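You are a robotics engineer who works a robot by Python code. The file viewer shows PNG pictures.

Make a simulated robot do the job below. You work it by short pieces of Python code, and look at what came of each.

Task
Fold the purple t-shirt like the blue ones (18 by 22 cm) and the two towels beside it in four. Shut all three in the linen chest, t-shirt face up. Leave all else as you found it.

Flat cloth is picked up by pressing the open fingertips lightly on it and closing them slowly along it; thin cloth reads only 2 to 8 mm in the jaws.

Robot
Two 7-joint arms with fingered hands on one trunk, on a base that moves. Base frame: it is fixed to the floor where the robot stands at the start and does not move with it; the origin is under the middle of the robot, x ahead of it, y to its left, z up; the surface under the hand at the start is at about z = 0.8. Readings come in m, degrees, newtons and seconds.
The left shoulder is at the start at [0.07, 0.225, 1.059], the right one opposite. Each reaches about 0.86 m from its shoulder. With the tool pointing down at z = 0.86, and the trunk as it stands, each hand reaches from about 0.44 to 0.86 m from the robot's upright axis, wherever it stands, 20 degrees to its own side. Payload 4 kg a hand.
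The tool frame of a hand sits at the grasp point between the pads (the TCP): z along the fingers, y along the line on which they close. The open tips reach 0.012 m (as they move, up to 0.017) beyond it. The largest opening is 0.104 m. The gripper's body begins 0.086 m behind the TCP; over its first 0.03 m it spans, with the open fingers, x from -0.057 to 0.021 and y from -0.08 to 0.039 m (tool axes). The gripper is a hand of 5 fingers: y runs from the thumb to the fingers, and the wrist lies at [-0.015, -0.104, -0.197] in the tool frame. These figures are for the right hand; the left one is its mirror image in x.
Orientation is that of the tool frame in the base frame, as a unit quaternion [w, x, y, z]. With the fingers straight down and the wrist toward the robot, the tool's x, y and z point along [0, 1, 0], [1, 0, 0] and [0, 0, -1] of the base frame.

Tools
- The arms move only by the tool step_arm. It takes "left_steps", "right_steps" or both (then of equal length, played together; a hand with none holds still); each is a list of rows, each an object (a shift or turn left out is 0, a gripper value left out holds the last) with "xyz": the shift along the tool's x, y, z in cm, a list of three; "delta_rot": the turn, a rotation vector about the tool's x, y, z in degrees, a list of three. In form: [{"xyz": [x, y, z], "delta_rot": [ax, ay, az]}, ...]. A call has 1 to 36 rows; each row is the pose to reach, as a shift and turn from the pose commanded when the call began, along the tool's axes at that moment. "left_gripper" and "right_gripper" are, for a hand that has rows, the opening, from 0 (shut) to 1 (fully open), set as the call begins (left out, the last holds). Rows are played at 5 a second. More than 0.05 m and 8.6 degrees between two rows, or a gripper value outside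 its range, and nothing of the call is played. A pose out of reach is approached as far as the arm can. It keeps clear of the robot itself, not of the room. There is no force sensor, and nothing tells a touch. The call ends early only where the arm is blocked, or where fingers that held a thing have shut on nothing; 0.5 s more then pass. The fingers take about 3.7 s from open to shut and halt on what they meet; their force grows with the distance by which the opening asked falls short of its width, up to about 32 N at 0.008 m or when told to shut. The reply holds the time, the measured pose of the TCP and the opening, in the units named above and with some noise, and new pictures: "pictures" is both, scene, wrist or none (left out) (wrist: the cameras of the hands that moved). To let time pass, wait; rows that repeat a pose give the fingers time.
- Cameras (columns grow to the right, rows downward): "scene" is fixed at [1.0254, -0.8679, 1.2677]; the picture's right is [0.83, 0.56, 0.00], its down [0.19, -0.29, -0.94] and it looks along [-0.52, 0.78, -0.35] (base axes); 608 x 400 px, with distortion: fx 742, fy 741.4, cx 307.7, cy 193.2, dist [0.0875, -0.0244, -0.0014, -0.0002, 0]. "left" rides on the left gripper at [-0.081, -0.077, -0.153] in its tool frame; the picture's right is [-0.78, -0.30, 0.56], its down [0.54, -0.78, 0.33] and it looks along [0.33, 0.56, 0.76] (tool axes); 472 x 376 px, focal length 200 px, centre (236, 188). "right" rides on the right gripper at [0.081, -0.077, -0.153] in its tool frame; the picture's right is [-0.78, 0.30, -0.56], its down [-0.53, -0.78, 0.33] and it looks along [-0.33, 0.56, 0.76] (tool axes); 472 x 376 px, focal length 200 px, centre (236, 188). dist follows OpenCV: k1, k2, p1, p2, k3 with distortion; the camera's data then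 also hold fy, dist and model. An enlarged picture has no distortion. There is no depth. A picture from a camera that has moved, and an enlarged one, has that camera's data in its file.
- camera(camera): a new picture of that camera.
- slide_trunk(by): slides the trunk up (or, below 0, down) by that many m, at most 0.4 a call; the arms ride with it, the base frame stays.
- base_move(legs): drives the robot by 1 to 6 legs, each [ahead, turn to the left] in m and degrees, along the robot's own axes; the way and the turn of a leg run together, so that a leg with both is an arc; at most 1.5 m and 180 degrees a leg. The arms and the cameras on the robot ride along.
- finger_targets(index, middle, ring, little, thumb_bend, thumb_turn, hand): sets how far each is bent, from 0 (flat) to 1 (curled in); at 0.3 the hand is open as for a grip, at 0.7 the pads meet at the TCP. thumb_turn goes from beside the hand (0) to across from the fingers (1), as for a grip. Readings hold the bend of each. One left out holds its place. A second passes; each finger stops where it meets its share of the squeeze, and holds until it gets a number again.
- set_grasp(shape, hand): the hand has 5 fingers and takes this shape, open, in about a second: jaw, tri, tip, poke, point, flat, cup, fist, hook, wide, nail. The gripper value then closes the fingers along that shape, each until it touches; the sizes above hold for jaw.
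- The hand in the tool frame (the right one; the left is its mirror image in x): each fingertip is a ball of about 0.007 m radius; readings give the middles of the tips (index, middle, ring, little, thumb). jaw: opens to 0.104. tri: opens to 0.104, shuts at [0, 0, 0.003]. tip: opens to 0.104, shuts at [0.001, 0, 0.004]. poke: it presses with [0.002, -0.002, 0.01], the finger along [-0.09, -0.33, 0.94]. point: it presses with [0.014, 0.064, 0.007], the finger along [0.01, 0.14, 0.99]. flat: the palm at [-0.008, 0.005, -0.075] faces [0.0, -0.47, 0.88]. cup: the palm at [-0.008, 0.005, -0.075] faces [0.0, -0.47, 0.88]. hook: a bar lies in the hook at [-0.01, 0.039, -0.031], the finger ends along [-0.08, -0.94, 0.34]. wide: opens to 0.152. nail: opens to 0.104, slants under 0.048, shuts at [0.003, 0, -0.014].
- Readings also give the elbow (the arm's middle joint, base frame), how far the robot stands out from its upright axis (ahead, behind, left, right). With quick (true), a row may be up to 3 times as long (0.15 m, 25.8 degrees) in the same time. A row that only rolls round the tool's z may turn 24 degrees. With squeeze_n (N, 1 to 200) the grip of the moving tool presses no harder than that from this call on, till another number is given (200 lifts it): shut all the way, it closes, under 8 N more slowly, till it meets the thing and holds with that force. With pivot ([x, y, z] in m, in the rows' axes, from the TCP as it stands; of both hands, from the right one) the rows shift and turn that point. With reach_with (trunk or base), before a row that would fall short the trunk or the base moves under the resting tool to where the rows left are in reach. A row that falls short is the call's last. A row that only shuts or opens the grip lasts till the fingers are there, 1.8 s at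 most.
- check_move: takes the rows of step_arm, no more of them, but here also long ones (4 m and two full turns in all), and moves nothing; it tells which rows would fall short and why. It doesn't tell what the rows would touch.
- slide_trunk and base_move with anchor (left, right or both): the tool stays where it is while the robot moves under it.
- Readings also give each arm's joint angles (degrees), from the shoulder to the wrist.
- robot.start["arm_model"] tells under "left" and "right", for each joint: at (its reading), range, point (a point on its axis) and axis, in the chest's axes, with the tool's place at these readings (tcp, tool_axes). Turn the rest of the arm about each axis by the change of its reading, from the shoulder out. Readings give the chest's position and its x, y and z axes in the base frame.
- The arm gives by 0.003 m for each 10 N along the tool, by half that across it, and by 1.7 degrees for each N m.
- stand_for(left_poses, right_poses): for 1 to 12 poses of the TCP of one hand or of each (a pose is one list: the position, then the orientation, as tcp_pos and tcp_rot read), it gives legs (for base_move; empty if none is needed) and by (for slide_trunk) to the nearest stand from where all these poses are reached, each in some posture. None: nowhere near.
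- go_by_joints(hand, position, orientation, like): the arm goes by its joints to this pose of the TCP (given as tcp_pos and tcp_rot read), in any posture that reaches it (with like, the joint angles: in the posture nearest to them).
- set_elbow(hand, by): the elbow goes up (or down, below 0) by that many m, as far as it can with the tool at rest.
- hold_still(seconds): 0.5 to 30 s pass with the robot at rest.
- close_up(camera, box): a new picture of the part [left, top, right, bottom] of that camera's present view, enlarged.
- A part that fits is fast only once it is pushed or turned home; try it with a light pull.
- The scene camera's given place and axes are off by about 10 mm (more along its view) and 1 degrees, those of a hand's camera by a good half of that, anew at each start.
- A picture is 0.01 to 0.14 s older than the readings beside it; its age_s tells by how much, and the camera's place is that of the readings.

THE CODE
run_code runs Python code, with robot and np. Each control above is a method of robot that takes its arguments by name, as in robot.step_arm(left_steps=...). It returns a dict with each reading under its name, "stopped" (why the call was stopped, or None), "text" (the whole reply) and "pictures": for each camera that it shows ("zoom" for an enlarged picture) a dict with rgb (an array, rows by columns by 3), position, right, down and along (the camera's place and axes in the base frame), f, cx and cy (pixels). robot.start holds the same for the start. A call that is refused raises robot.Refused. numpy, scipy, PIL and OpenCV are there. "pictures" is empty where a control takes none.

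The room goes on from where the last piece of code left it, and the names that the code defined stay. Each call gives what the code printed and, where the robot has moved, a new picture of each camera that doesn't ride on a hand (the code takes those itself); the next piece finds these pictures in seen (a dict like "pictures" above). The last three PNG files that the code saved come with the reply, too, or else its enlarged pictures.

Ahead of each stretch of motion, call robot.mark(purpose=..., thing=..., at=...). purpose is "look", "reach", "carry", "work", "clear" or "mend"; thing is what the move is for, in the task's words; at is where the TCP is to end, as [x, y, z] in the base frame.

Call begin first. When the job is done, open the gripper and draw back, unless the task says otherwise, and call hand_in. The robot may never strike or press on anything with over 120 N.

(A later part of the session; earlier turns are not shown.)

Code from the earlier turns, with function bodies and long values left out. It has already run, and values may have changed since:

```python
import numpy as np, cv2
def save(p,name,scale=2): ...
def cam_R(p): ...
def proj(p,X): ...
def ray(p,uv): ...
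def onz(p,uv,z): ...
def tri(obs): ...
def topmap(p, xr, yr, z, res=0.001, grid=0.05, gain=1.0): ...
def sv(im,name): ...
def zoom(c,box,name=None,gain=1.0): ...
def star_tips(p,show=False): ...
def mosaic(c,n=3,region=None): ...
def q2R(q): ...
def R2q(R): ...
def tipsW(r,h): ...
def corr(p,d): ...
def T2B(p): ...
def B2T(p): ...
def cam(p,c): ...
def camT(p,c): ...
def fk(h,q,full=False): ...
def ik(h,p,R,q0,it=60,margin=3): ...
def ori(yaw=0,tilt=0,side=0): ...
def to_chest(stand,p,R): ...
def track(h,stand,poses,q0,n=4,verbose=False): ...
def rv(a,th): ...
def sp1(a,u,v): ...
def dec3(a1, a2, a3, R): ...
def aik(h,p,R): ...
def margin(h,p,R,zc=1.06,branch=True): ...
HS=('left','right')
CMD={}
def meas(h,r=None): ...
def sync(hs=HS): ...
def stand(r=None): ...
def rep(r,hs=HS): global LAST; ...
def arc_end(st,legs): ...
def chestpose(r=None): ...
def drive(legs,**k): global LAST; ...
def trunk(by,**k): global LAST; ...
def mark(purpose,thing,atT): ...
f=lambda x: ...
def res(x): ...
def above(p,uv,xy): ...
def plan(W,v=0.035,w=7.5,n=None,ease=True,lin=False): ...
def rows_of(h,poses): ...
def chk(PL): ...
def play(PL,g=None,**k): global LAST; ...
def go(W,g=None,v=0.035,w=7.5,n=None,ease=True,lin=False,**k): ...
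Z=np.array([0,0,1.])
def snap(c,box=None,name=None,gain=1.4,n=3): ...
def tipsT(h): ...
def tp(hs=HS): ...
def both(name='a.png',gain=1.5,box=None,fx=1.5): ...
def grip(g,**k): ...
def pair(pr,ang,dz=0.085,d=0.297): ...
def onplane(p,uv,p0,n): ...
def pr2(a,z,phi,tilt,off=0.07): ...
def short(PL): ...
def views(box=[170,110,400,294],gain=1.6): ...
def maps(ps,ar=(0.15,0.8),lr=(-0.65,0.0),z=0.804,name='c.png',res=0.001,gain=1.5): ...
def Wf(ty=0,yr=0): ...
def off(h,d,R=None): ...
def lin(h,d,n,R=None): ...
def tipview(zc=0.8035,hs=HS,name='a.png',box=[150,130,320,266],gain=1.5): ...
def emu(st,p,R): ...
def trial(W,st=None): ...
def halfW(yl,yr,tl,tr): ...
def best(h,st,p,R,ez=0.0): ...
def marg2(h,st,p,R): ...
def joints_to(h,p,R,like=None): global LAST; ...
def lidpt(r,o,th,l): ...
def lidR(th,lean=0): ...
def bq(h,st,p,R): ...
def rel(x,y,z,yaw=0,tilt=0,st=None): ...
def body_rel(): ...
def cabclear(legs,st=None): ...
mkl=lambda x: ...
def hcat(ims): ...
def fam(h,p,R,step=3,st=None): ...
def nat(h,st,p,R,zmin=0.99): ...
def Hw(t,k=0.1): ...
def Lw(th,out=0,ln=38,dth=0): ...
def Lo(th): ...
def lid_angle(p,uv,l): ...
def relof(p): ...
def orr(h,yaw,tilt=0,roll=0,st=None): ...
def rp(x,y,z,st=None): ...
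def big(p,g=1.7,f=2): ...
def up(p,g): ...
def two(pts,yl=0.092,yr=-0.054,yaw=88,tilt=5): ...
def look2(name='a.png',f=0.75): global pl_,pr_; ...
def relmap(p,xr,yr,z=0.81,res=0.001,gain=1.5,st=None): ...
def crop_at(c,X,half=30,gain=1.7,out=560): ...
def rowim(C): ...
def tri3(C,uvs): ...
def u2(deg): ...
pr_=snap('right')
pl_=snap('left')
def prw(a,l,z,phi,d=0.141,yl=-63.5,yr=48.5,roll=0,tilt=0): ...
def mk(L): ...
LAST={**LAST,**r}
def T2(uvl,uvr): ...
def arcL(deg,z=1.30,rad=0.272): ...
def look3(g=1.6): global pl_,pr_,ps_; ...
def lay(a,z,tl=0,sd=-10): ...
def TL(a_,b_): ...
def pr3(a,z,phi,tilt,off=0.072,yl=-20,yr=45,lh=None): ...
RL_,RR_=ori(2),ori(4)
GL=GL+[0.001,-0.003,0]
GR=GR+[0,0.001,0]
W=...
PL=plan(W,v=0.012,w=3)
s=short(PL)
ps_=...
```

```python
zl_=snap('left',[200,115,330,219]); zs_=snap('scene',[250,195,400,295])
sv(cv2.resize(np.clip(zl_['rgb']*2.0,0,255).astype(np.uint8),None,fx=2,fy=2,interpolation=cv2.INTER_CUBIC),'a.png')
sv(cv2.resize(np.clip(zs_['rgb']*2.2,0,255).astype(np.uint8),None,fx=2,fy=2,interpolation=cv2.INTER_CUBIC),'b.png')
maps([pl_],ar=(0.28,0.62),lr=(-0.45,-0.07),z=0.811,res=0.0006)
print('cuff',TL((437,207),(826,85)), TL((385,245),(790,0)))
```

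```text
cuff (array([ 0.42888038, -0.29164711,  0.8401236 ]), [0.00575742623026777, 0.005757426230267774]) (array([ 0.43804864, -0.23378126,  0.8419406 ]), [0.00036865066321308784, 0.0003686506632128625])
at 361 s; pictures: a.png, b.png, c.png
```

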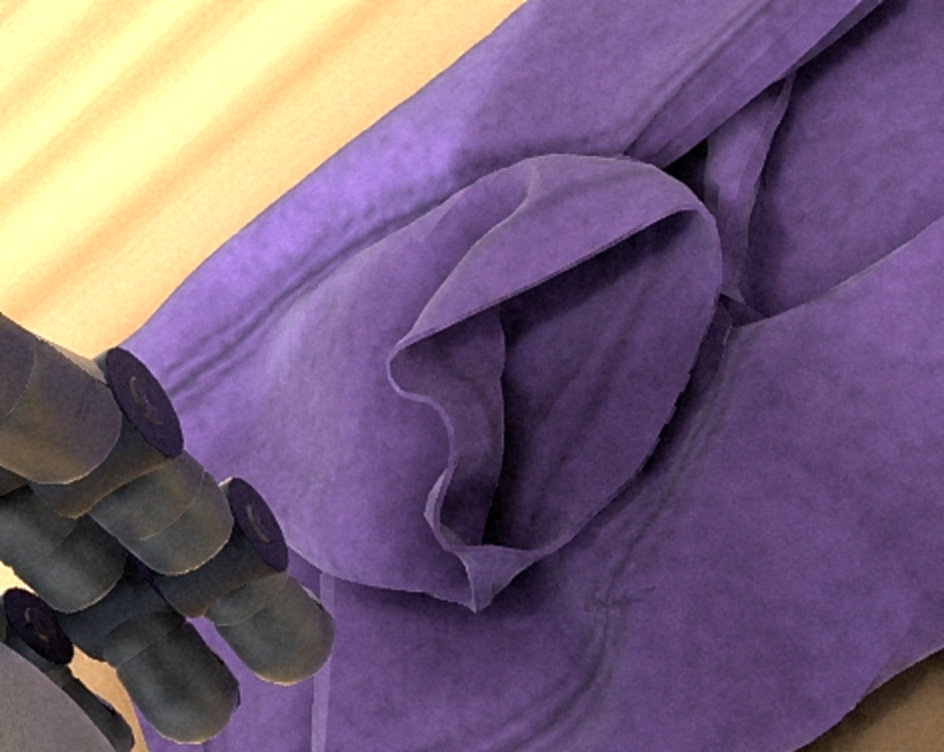

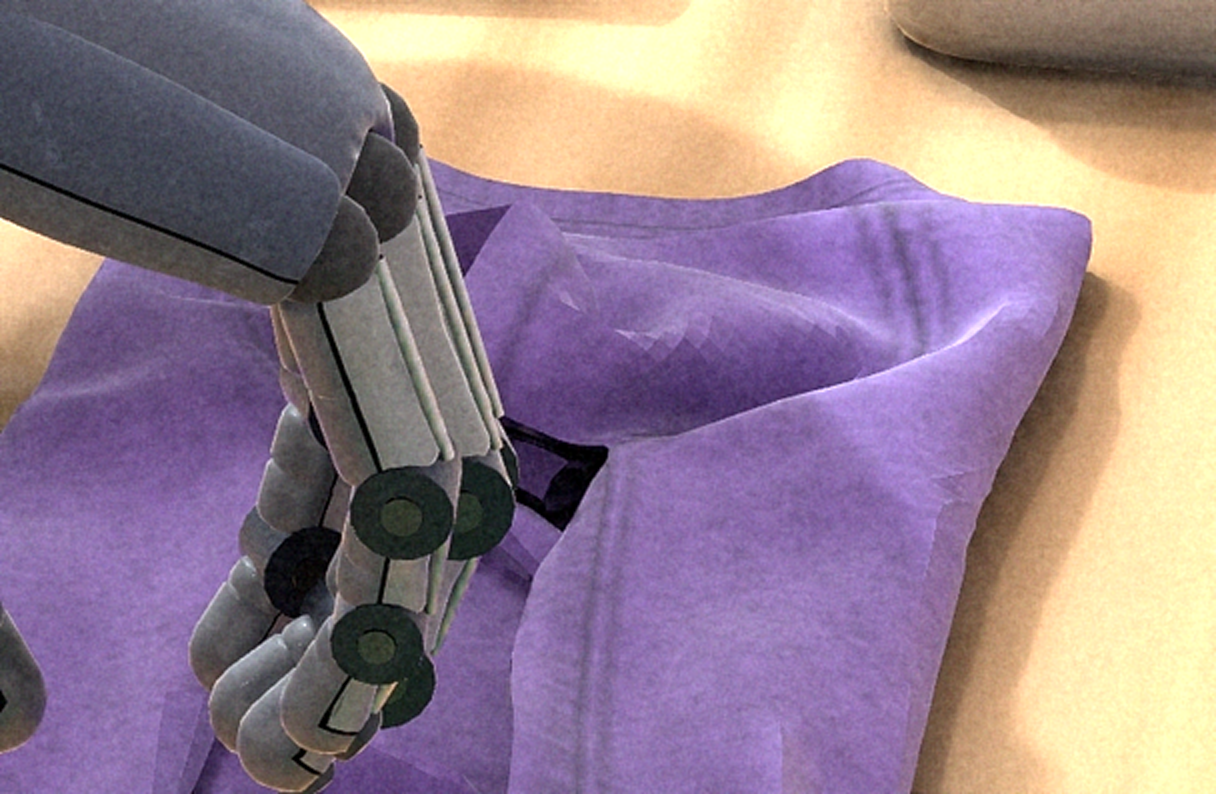

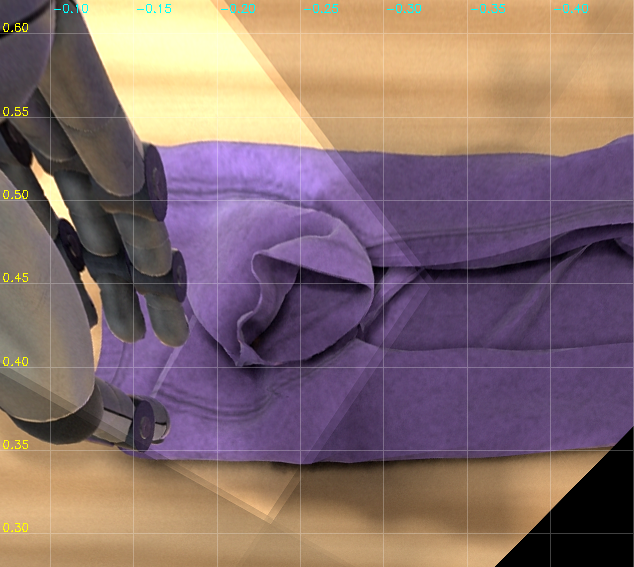

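```python
R_=ori(0,3)
W={'left':[([0.43,-0.235,0.895],R_),([0.492,-0.25,0.865],R_),([0.485,-0.252,0.841],R_),([0.43,-0.252,0.838],R_),([0.378,-0.25,0.837],R_),([0.385,-0.23,0.885],ori(-10,3))]}
PL=plan(W,v=0.018,w=5); s=short(PL); print(len(PL['left']),s)
if s.startswith('every'):
    mark('work','purple t-shirt',W['left'][-2][0])
    r=play(PL,{'left':0.04})
    zl_=snap('left',[200,115,330,219]); zs_=snap('scene',[250,195,400,295])
    sv(cv2.resize(np.clip(zl_['rgb']*2.0,0,255).astype(np.uint8),None,fx=1.5,fy=1.5,interpolation=cv2.INTER_CUBIC),'a.png')
    sv(cv2.resize(np.clip(zs_['rgb']*2.2,0,255).astype(np.uint8),None,fx=1.5,fy=1.5,interpolation=cv2.INTER_CUBIC),'b.png')
    pl_=snap('left'); pr_=snap('right'); maps([pl_,pr_],ar=(0.28,0.62),lr=(-0.6,-0.07),z=0.811,res=0.0008)
```

```text
22 every row is in reach
t=365.9 stopped: None stand [-0.051 -0.359  6.205  1.24 ]
   left [ 0.3833 -0.2301  0.8865] err mm [-1.7 -0.1  1.5] deg 0.2 w 0.0057 q [ 58  42 -89 125  20 -74  74]
at 366 s; pictures: scene, a.png, b.png, c.png
```

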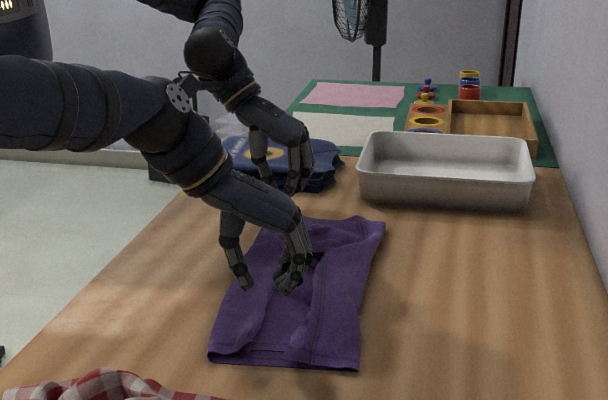

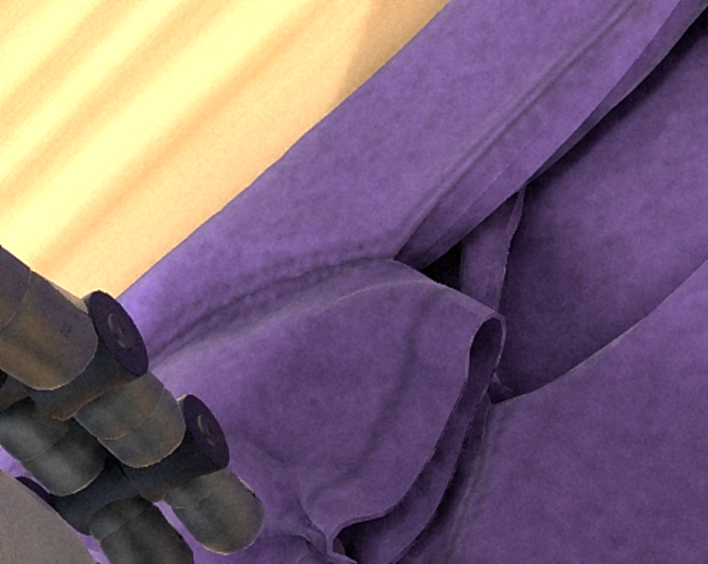

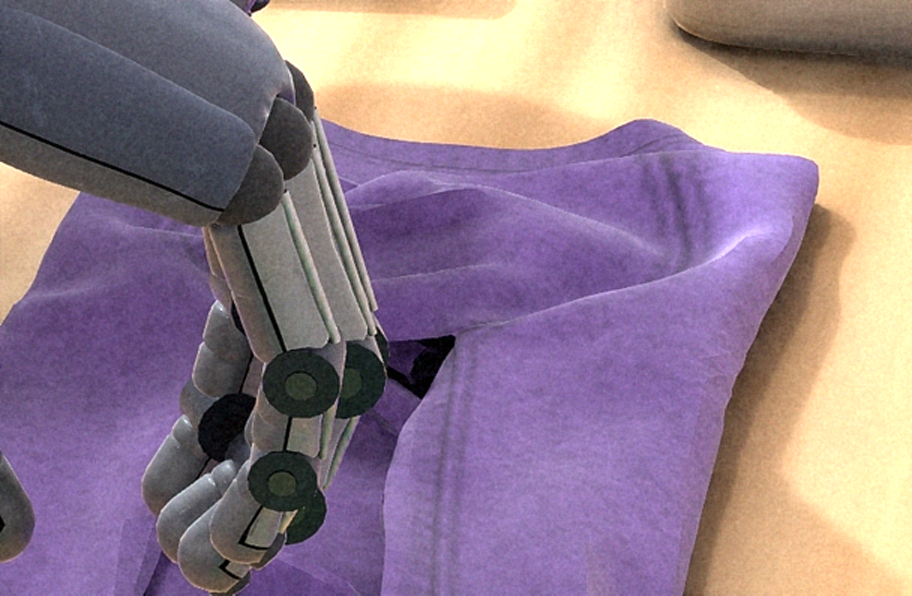

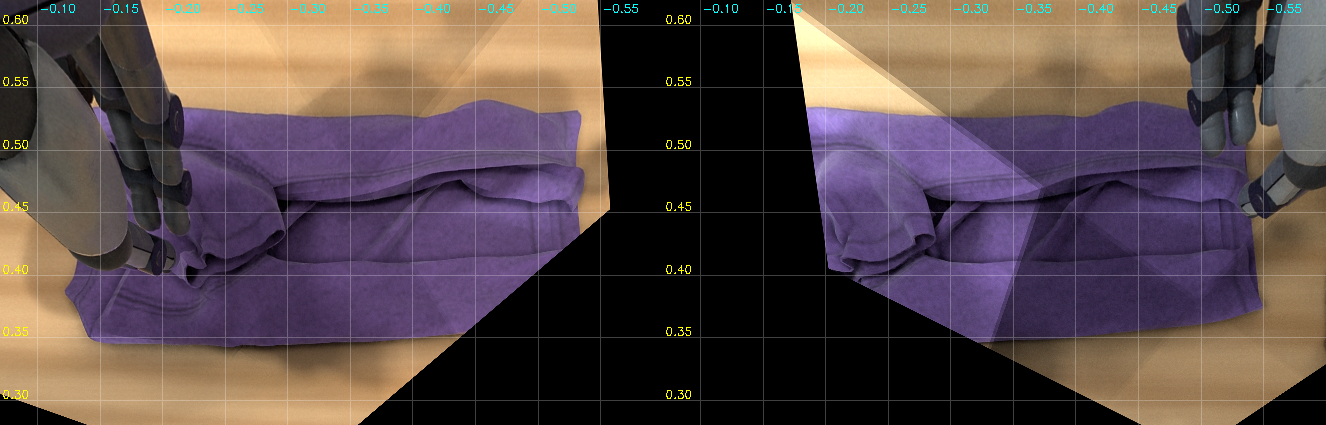

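```python
GL=np.array([0.513,-0.160,0]); GR=np.array([0.367,-0.158,0]); RL_,RR_=ori(-88,8),ori(88,-7)
W={'left':[([0.46,-0.17,0.90],ori(-45,5)),(GL+0.885*Z+[0,0.01,0],RL_),(GL+0.86*Z,RL_),(GL+0.84*Z,RL_)],
   'right':[([0.40,-0.45,0.905],ori(50,0)),([0.372,-0.30,0.905],ori(80,-3)),(GR+0.875*Z+[0,-0.02,0],RR_),(GR+0.84*Z,RR_)]}
PL=plan(W,v=0.03,w=8); s=short(PL); print(len(PL['left']),s)
if s.startswith('every'):
    mark('reach','purple t-shirt',GR+0.812*Z)
    r=play(PL,{'left':0.35,'right':0.35}); tipview(0.81); ps_=snap('scene',None,'b.png',1.4)
```

```text
17 every row is in reach
t=369.8 stopped: None stand [-0.051 -0.359  6.2    1.241]
   left [ 0.5113 -0.1599  0.8418] err mm [-1.7  0.1  1.8] deg 0.3 w 0.0369 q [ 65  32 -85  58 124 -62 -87]
   right [ 0.3647 -0.1571  0.8418] err mm [-2.3  0.9  1.8] deg 0.2 w 0.0361 q [  76    1 -107   81   76  -41    3]
at 370 s; pictures: scene, a.png, b.png
```

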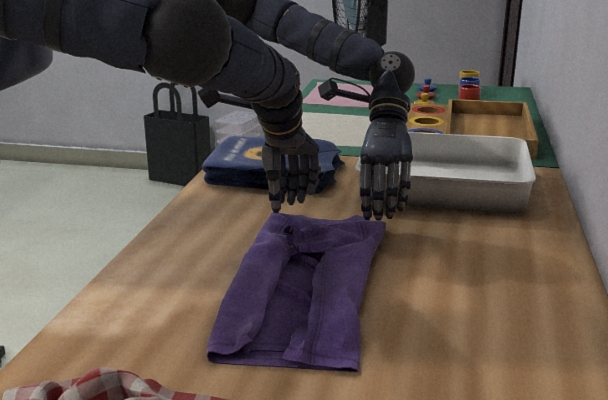

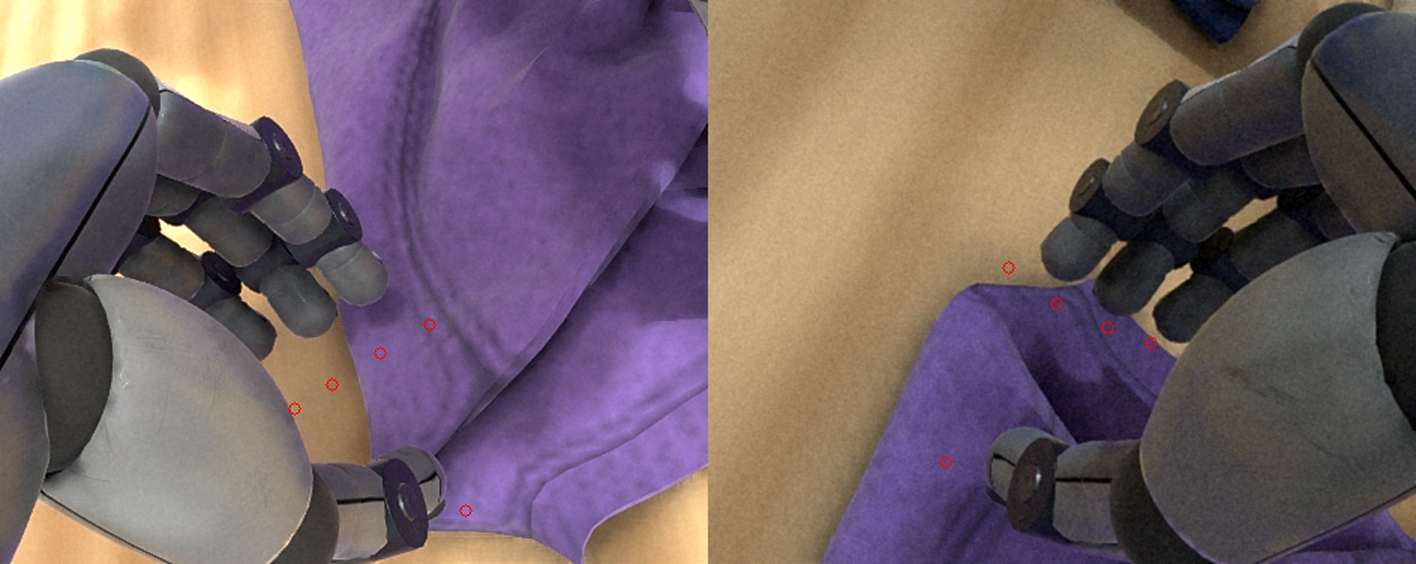

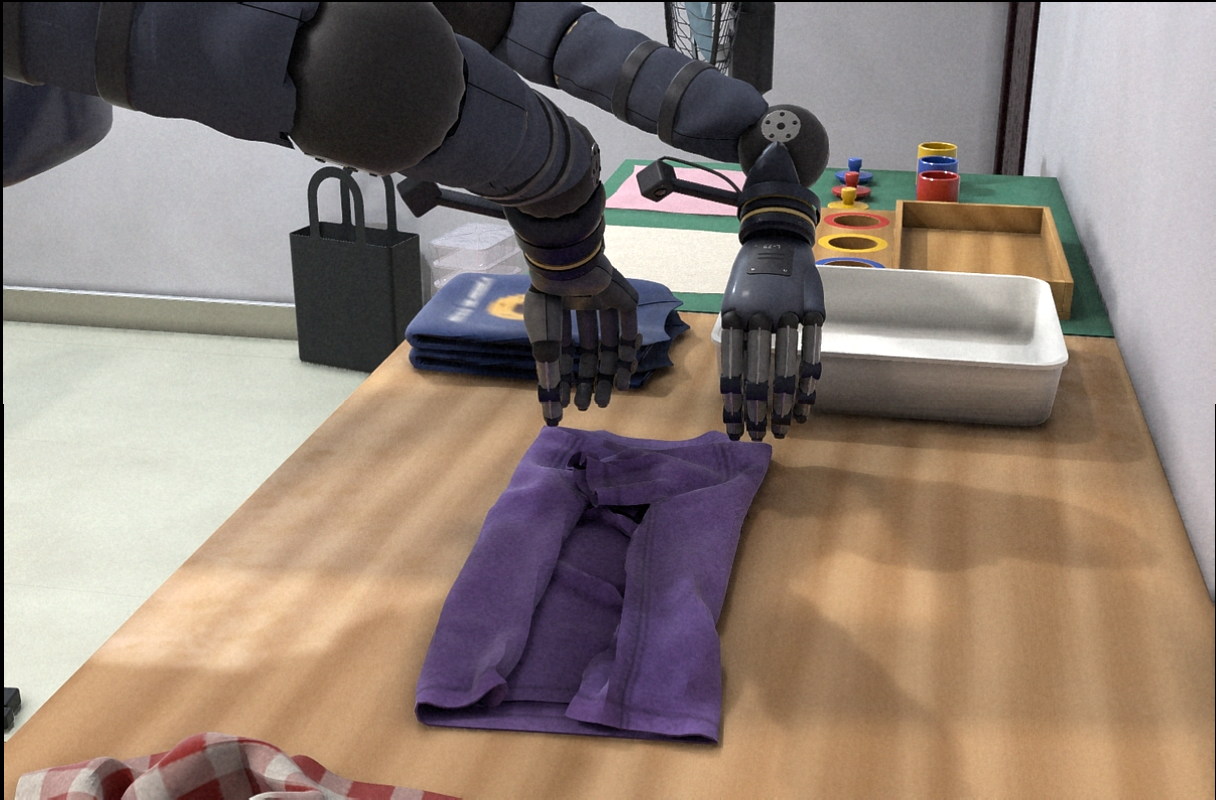

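```python
GL=GL+[0.001,0.003,0]; GR=GR+[0,-0.001,0]
r=go({'left':[(GL+0.812*Z,RL_)],'right':[(GR+0.812*Z,RR_)]},v=0.012); tp()
mark('work','purple t-shirt',[0.375,-0.525,0.85])
r=grip({'left':0,'right':0}); tp()
r=go({'left':[(GL+[0.001,-0.022,0.872],ori(-88,6))],'right':[(GR+[0.002,-0.022,0.872],ori(88,-2))]},v=0.018)
both(box=[130,100,380,300]); zs_=snap('scene',[220,150,430,290]); sv(cv2.resize(np.clip(zs_['rgb']*2.0,0,255).astype(np.uint8),None,fx=1.7,fy=1.7,interpolation=cv2.INTER_CUBIC),'b.png')
```

```text
t=370.7 stopped: None stand [-0.052 -0.359  6.208  1.241]
   left [ 0.5125 -0.1575  0.8159] err mm [-1.5 -0.5  3.9] deg 0.4 w 0.0369 q [ 63  30 -84  53 124 -62 -91]
   right [ 0.3643 -0.1586  0.8154] err mm [-2.7  0.4  3.4] deg 0.3 w 0.0365 q [  73    1 -108   78   75  -39    2]
     left tips z [0.8152 0.8159 0.8199 0.8316 0.8097] y [ 0.0251  0.0257  0.0259  0.0273 -0.0259] [0.56, 0.56, 0.56, 0.56, 0.55, 1.0]
     right tips z [0.8092 0.8098 0.8114 0.8238 0.8161] y [ 0.0252  0.0246  0.0262  0.0284 -0.0259] [0.57, 0.57, 0.56, 0.56, 0.57, 1.0]
t=373.2 stopped: None stand [-0.052 -0.359  6.208  1.241]
   left [ 0.5123 -0.1578  0.8153] err mm [-1.7 -0.8  3.3] deg 0.4 w 0.0 q [ 63  30 -84  53 124 -62 -91]
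   right [ 0.3646 -0.1582  0.816 ] err mm [-2.4  0.8  4. ] deg 0.3 w 0.0 q [  73    1 -108   78   75  -39    2]
     left tips z [0.811  0.8123 0.8148 0.8271 0.81  ] y [ 0.0039 -0.0013 -0.0003  0.0018 -0.0086] [0.69, 0.72, 0.72, 0.72, 0.7, 1.0]
     right tips z [0.8105 0.8114 0.816  0.8282 0.8132] y [ 0.004   0.0048 -0.0005  0.0012 -0.0091] [0.68, 0.7, 0.72, 0.72, 0.7, 1.0]
t=374.9 stopped: None stand [-0.051 -0.359  6.2    1.24 ]
   left [ 0.5134 -0.1794  0.8737] err mm [-1.6 -0.4  1.7] deg 0.3 w 0.0 q [ 70  32 -87  64 122 -60 -79]
   right [ 0.3672 -0.1805  0.8742] err mm [-1.8  0.5  2.2] deg 0.2 w 0.0 q [  78    9 -105   91   75  -38    5]
at 375 s; pictures: scene, a.png, b.png
```

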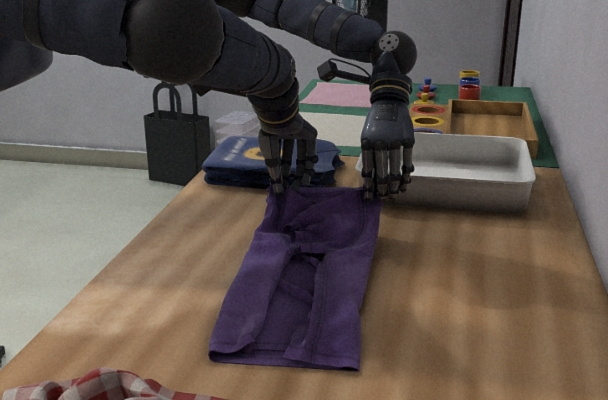

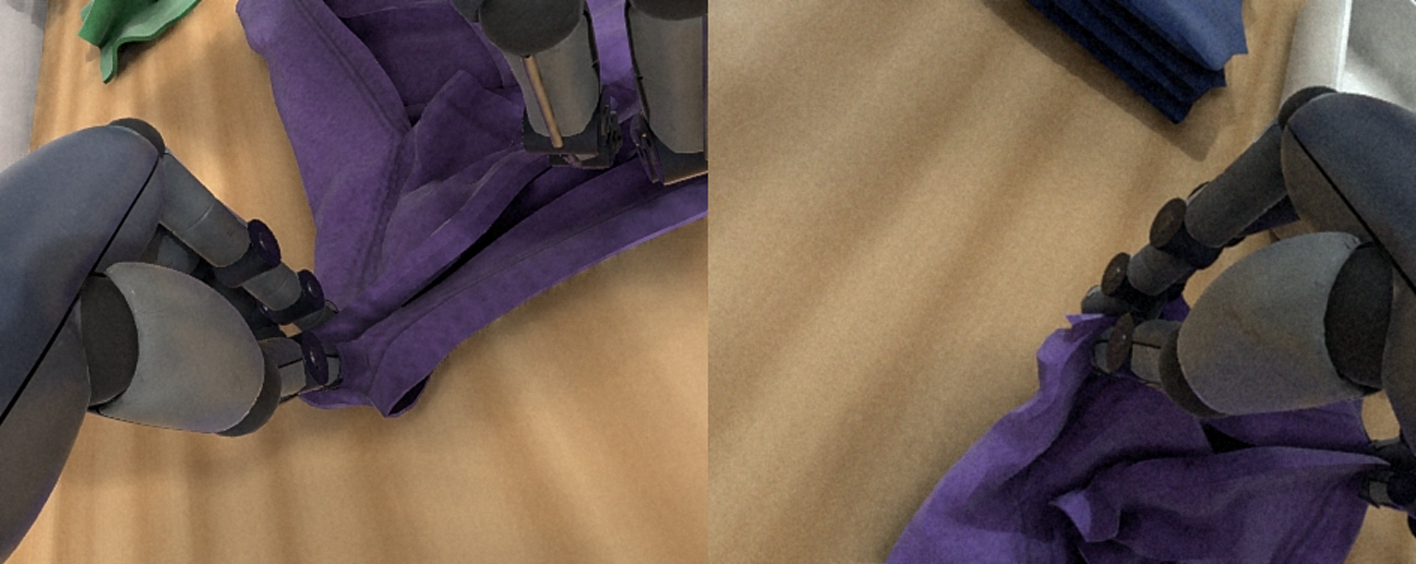

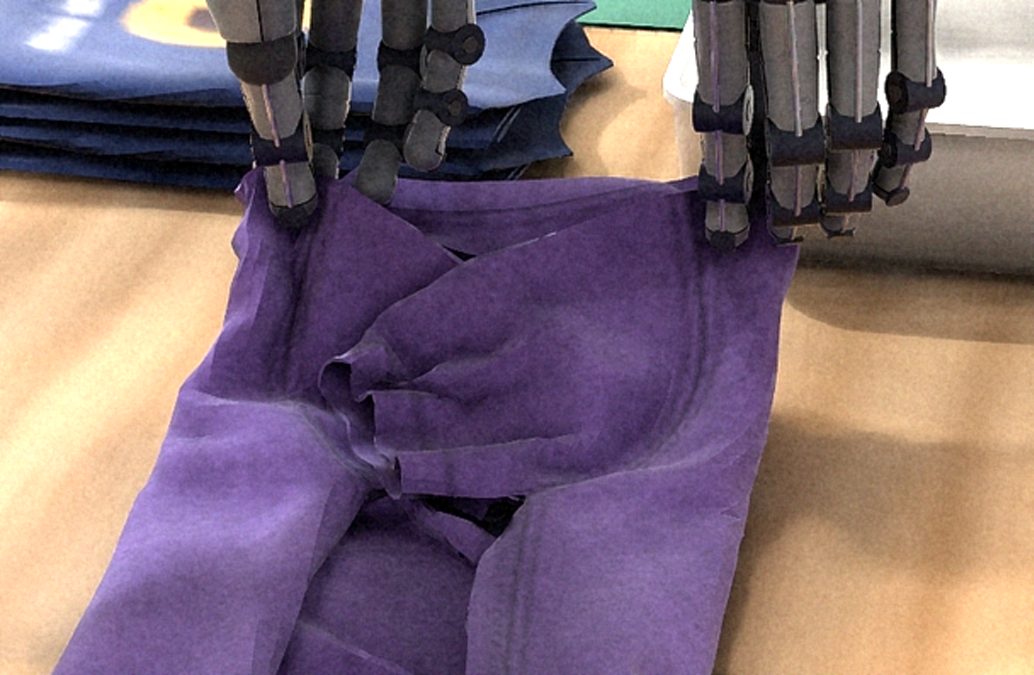

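```python
W={'left':[([0.516,-0.24,0.917],ori(-88,3)),([0.518,-0.325,0.938],ori(-88,-1))],'right':[([0.371,-0.24,0.917],ori(89,4)),([0.374,-0.325,0.938],ori(90,10))]}
PL=plan(W,v=0.022,w=5); s=short(PL); print(len(PL['left']),s)
if s.startswith('every'):
    r=play(PL)
    keep=dict(CMD); r=drive([[0,-12]],anchor='both')
    W={'left':[([0.520,-0.40,0.932],ori(-88,-5)),([0.521,-0.465,0.90],ori(-88,-9))],'right':[([0.376,-0.40,0.932],ori(91,17)),([0.378,-0.465,0.90],ori(92,23))]}
    PL=plan(W,v=0.02,w=5); s=short(PL); print(len(PL['left']),s)
    if s.startswith('every'): r=play(PL)
    ps_=snap('scene',None,'b.png',1.4); look2('a.png')
```

```text
9 every row is in reach
t=381.1 stopped: None stand [-0.051 -0.359  6.208  1.24 ]
   left [ 0.5161 -0.3258  0.9399] err mm [-1.9 -0.8  1.9] deg 0.6 w 0.0 q [ 81  17 -93  69 112 -56 -53]
   right [ 0.3716 -0.3246  0.9403] err mm [-2.4  0.4  2.3] deg 0.3 w 0.0 q [  81   42 -103  114   91  -30  -19]
t=383.9 stopped: None stand [-0.051 -0.359 -6.038  1.24 ]
   left [ 0.5155 -0.3277  0.94  ] err mm [0. 0. 0.] deg 0.0 w 0.0 q [ 83  37 -96  84 110 -50 -46]
   right [ 0.3723 -0.3269  0.9401] err mm [0. 0. 0.] deg 0.0 w 0.0 q [  80   26 -100  103   99  -34  -29]
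9 every row is in reach
t=386.4 stopped: None stand [-0.051 -0.359 -6.02   1.241]
   left [ 0.521  -0.4648  0.9   ] err mm [-0.   0.2 -0. ] deg 0.1 w 0.0 q [  82   10 -101   63  104  -51  -35]
   right [ 0.3778 -0.4651  0.8996] err mm [-0.2 -0.1 -0.4] deg 0.3 w 0.0 q [ 58  47 -82  97 126 -47 -78]
at 386 s; pictures: scene, b.png, a.png
```

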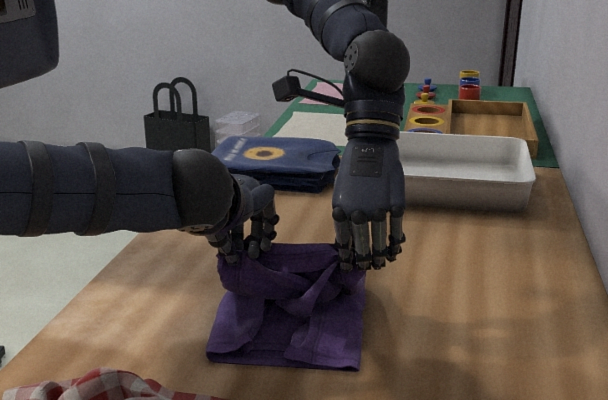

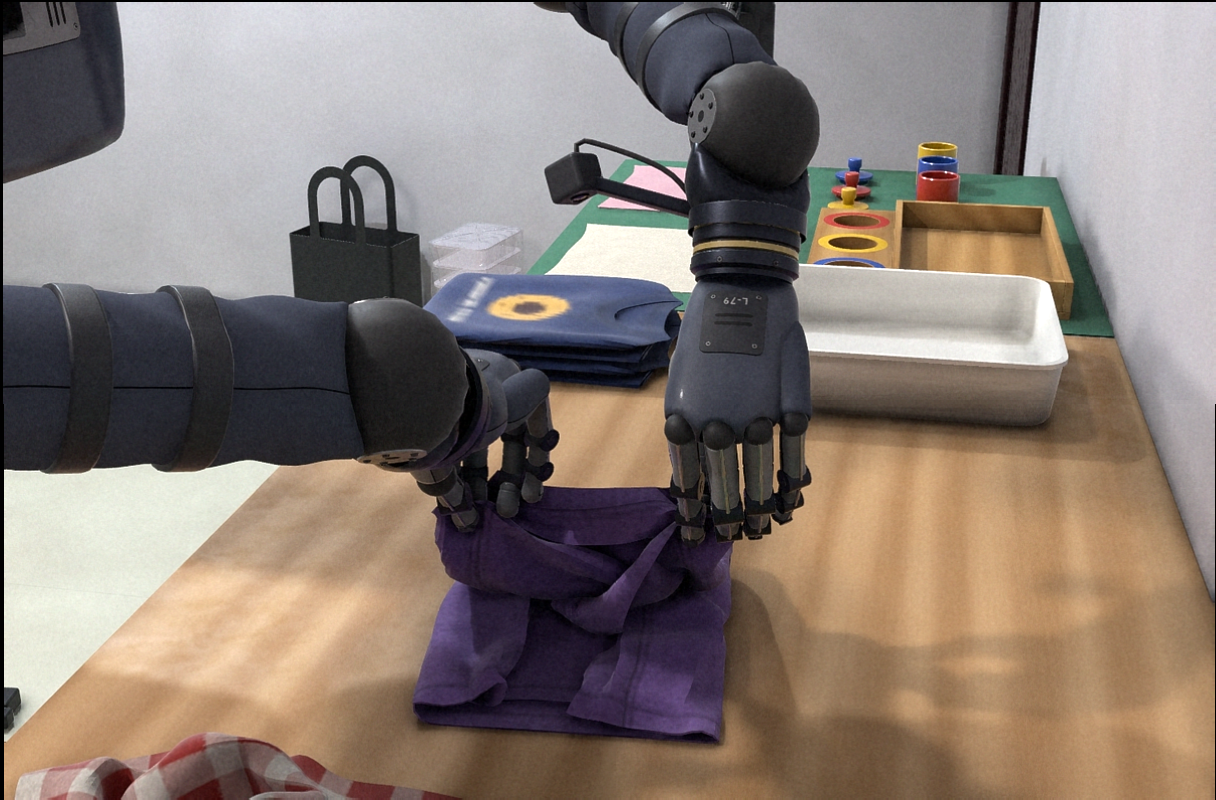

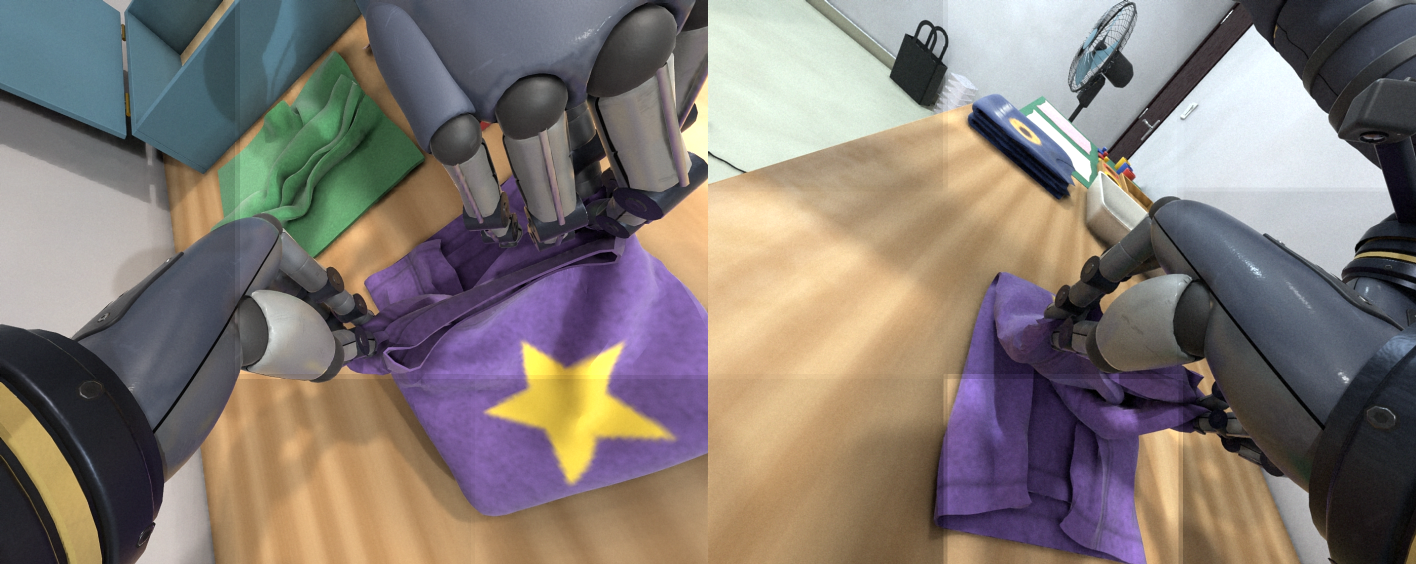

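```python
W={'left':[([0.521,-0.495,0.872],ori(-88,-11)),([0.521,-0.512,0.846],ori(-88,-13))],'right':[([0.379,-0.497,0.872],ori(92,26)),([0.379,-0.516,0.846],ori(92,28))]}
PL=plan(W,v=0.016,w=5); s=short(PL); print(len(PL['left']),s)
if s.startswith('every'):
    r=play(PL); print([B2T(LAST[h+'_elbow']).round(3) for h in HS])
    ps_=snap('scene',None,'b.png',1.4); look2('a.png'); maps([pl_,pr_],ar=(0.28,0.62),lr=(-0.62,-0.24),z=0.815,res=0.0006)
```

```text
7 every row is in reach
t=388.3 stopped: None stand [-0.051 -0.359 -6.02   1.24 ]
   left [ 0.5211 -0.5118  0.8464] err mm [0.1 0.2 0.4] deg 0.4 w 0.0 q [  76   -4 -101   44  103  -53  -40]
   right [ 0.3784 -0.5156  0.8457] err mm [-0.6  0.4 -0.3] deg 0.2 w 0.0 q [ 48  48 -76  85 137 -55 -98]
[array([ 0.352, -0.219,  1.154]), array([ 0.147, -0.839,  1.086])]
at 392 s; pictures: scene, b.png, a.png, c.png
```

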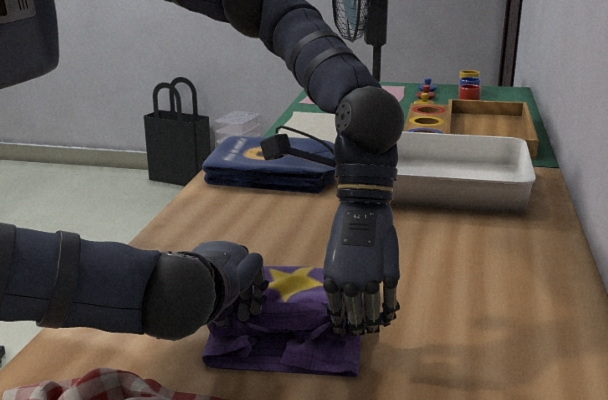

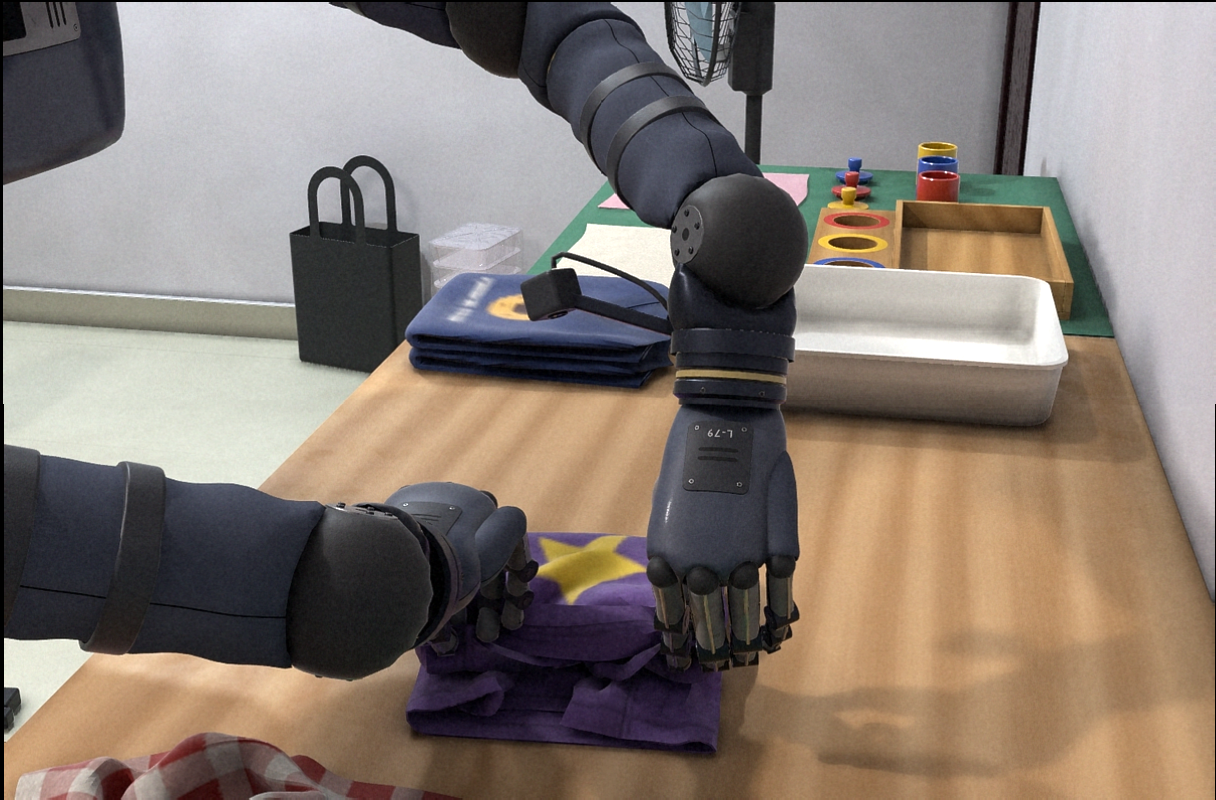

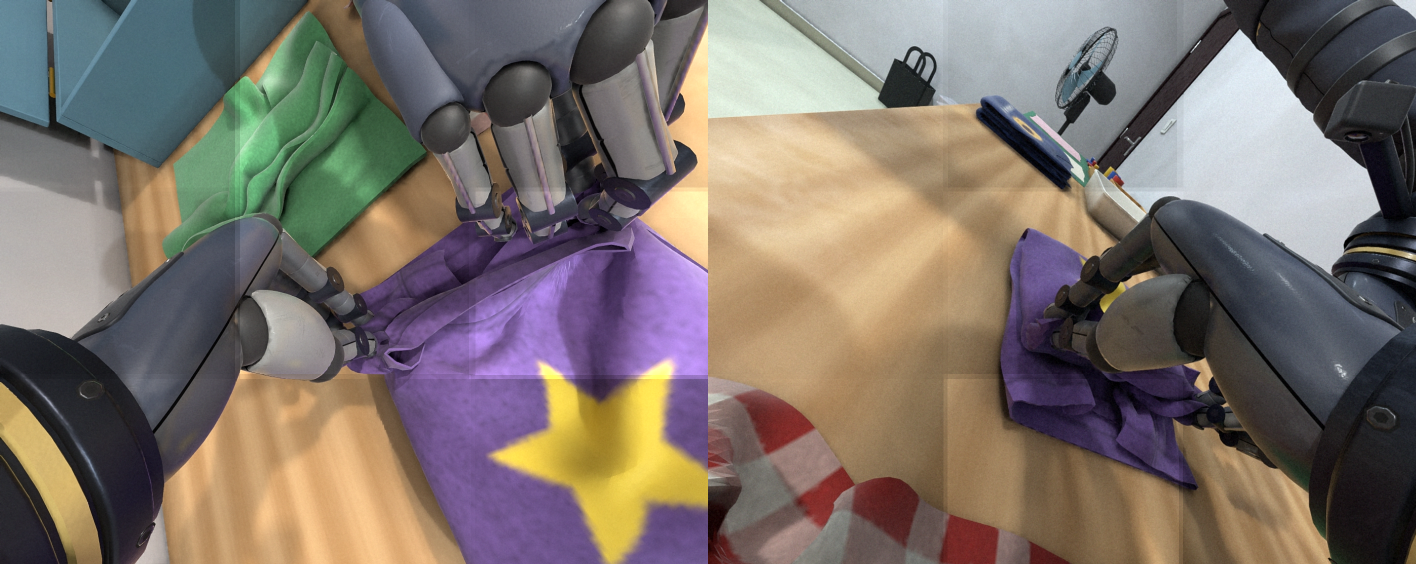

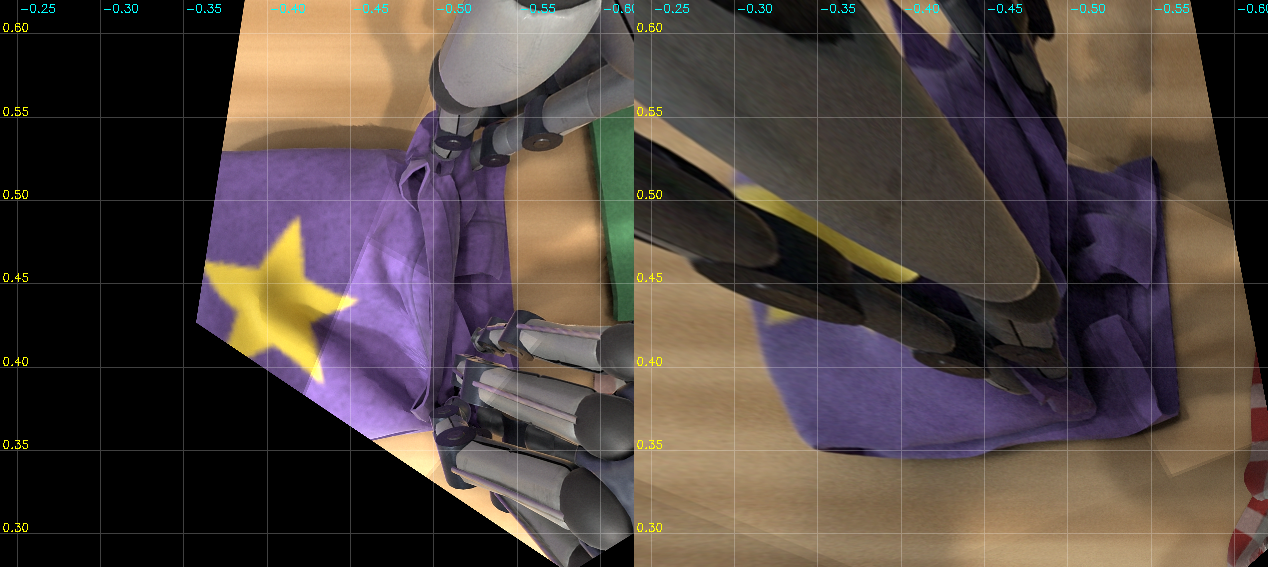

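```python
mark('clear','purple t-shirt',[0.379,-0.565,0.88])
W={'left':[([0.520,-0.520,0.843],ori(-88,-11)),([0.518,-0.545,0.839],ori(-88,-7)),([0.518,-0.575,0.839],ori(-88,-3)),([0.518,-0.572,0.885],ori(-88,-3))],
   'right':[([0.379,-0.523,0.842],ori(92,24)),([0.379,-0.548,0.838],ori(92,14)),([0.379,-0.578,0.838],ori(92,8)),([0.379,-0.575,0.885],ori(92,6))]}
PL=plan(W,v=0.011,w=3); s=short(PL); print(len(PL['left']),s)
if s.startswith('every'):
    r=play(PL,{'left':0.2,'right':0.2})
    ps_=snap('scene',None,'b.png',1.4); look2('a.png'); maps([pl_,pr_,ps_],ar=(0.28,0.62),lr=(-0.62,-0.28),z=0.818,res=0.0007)
```

```text
14 every row is in reach
t=395.5 stopped: None stand [-0.051 -0.359 -6.02   1.24 ]
   left [ 0.5182 -0.572   0.8853] err mm [ 0.2 -0.   0.3] deg 0.3 w 0.0205 q [ 73  -7 -89  43  98 -52 -41]
   right [ 0.3778 -0.5745  0.8843] err mm [-1.2  0.5 -0.7] deg 0.4 w 0.0198 q [ 64  56 -86  98 116 -54 -73]
at 396 s; pictures: scene, b.png, a.png, c.png
```

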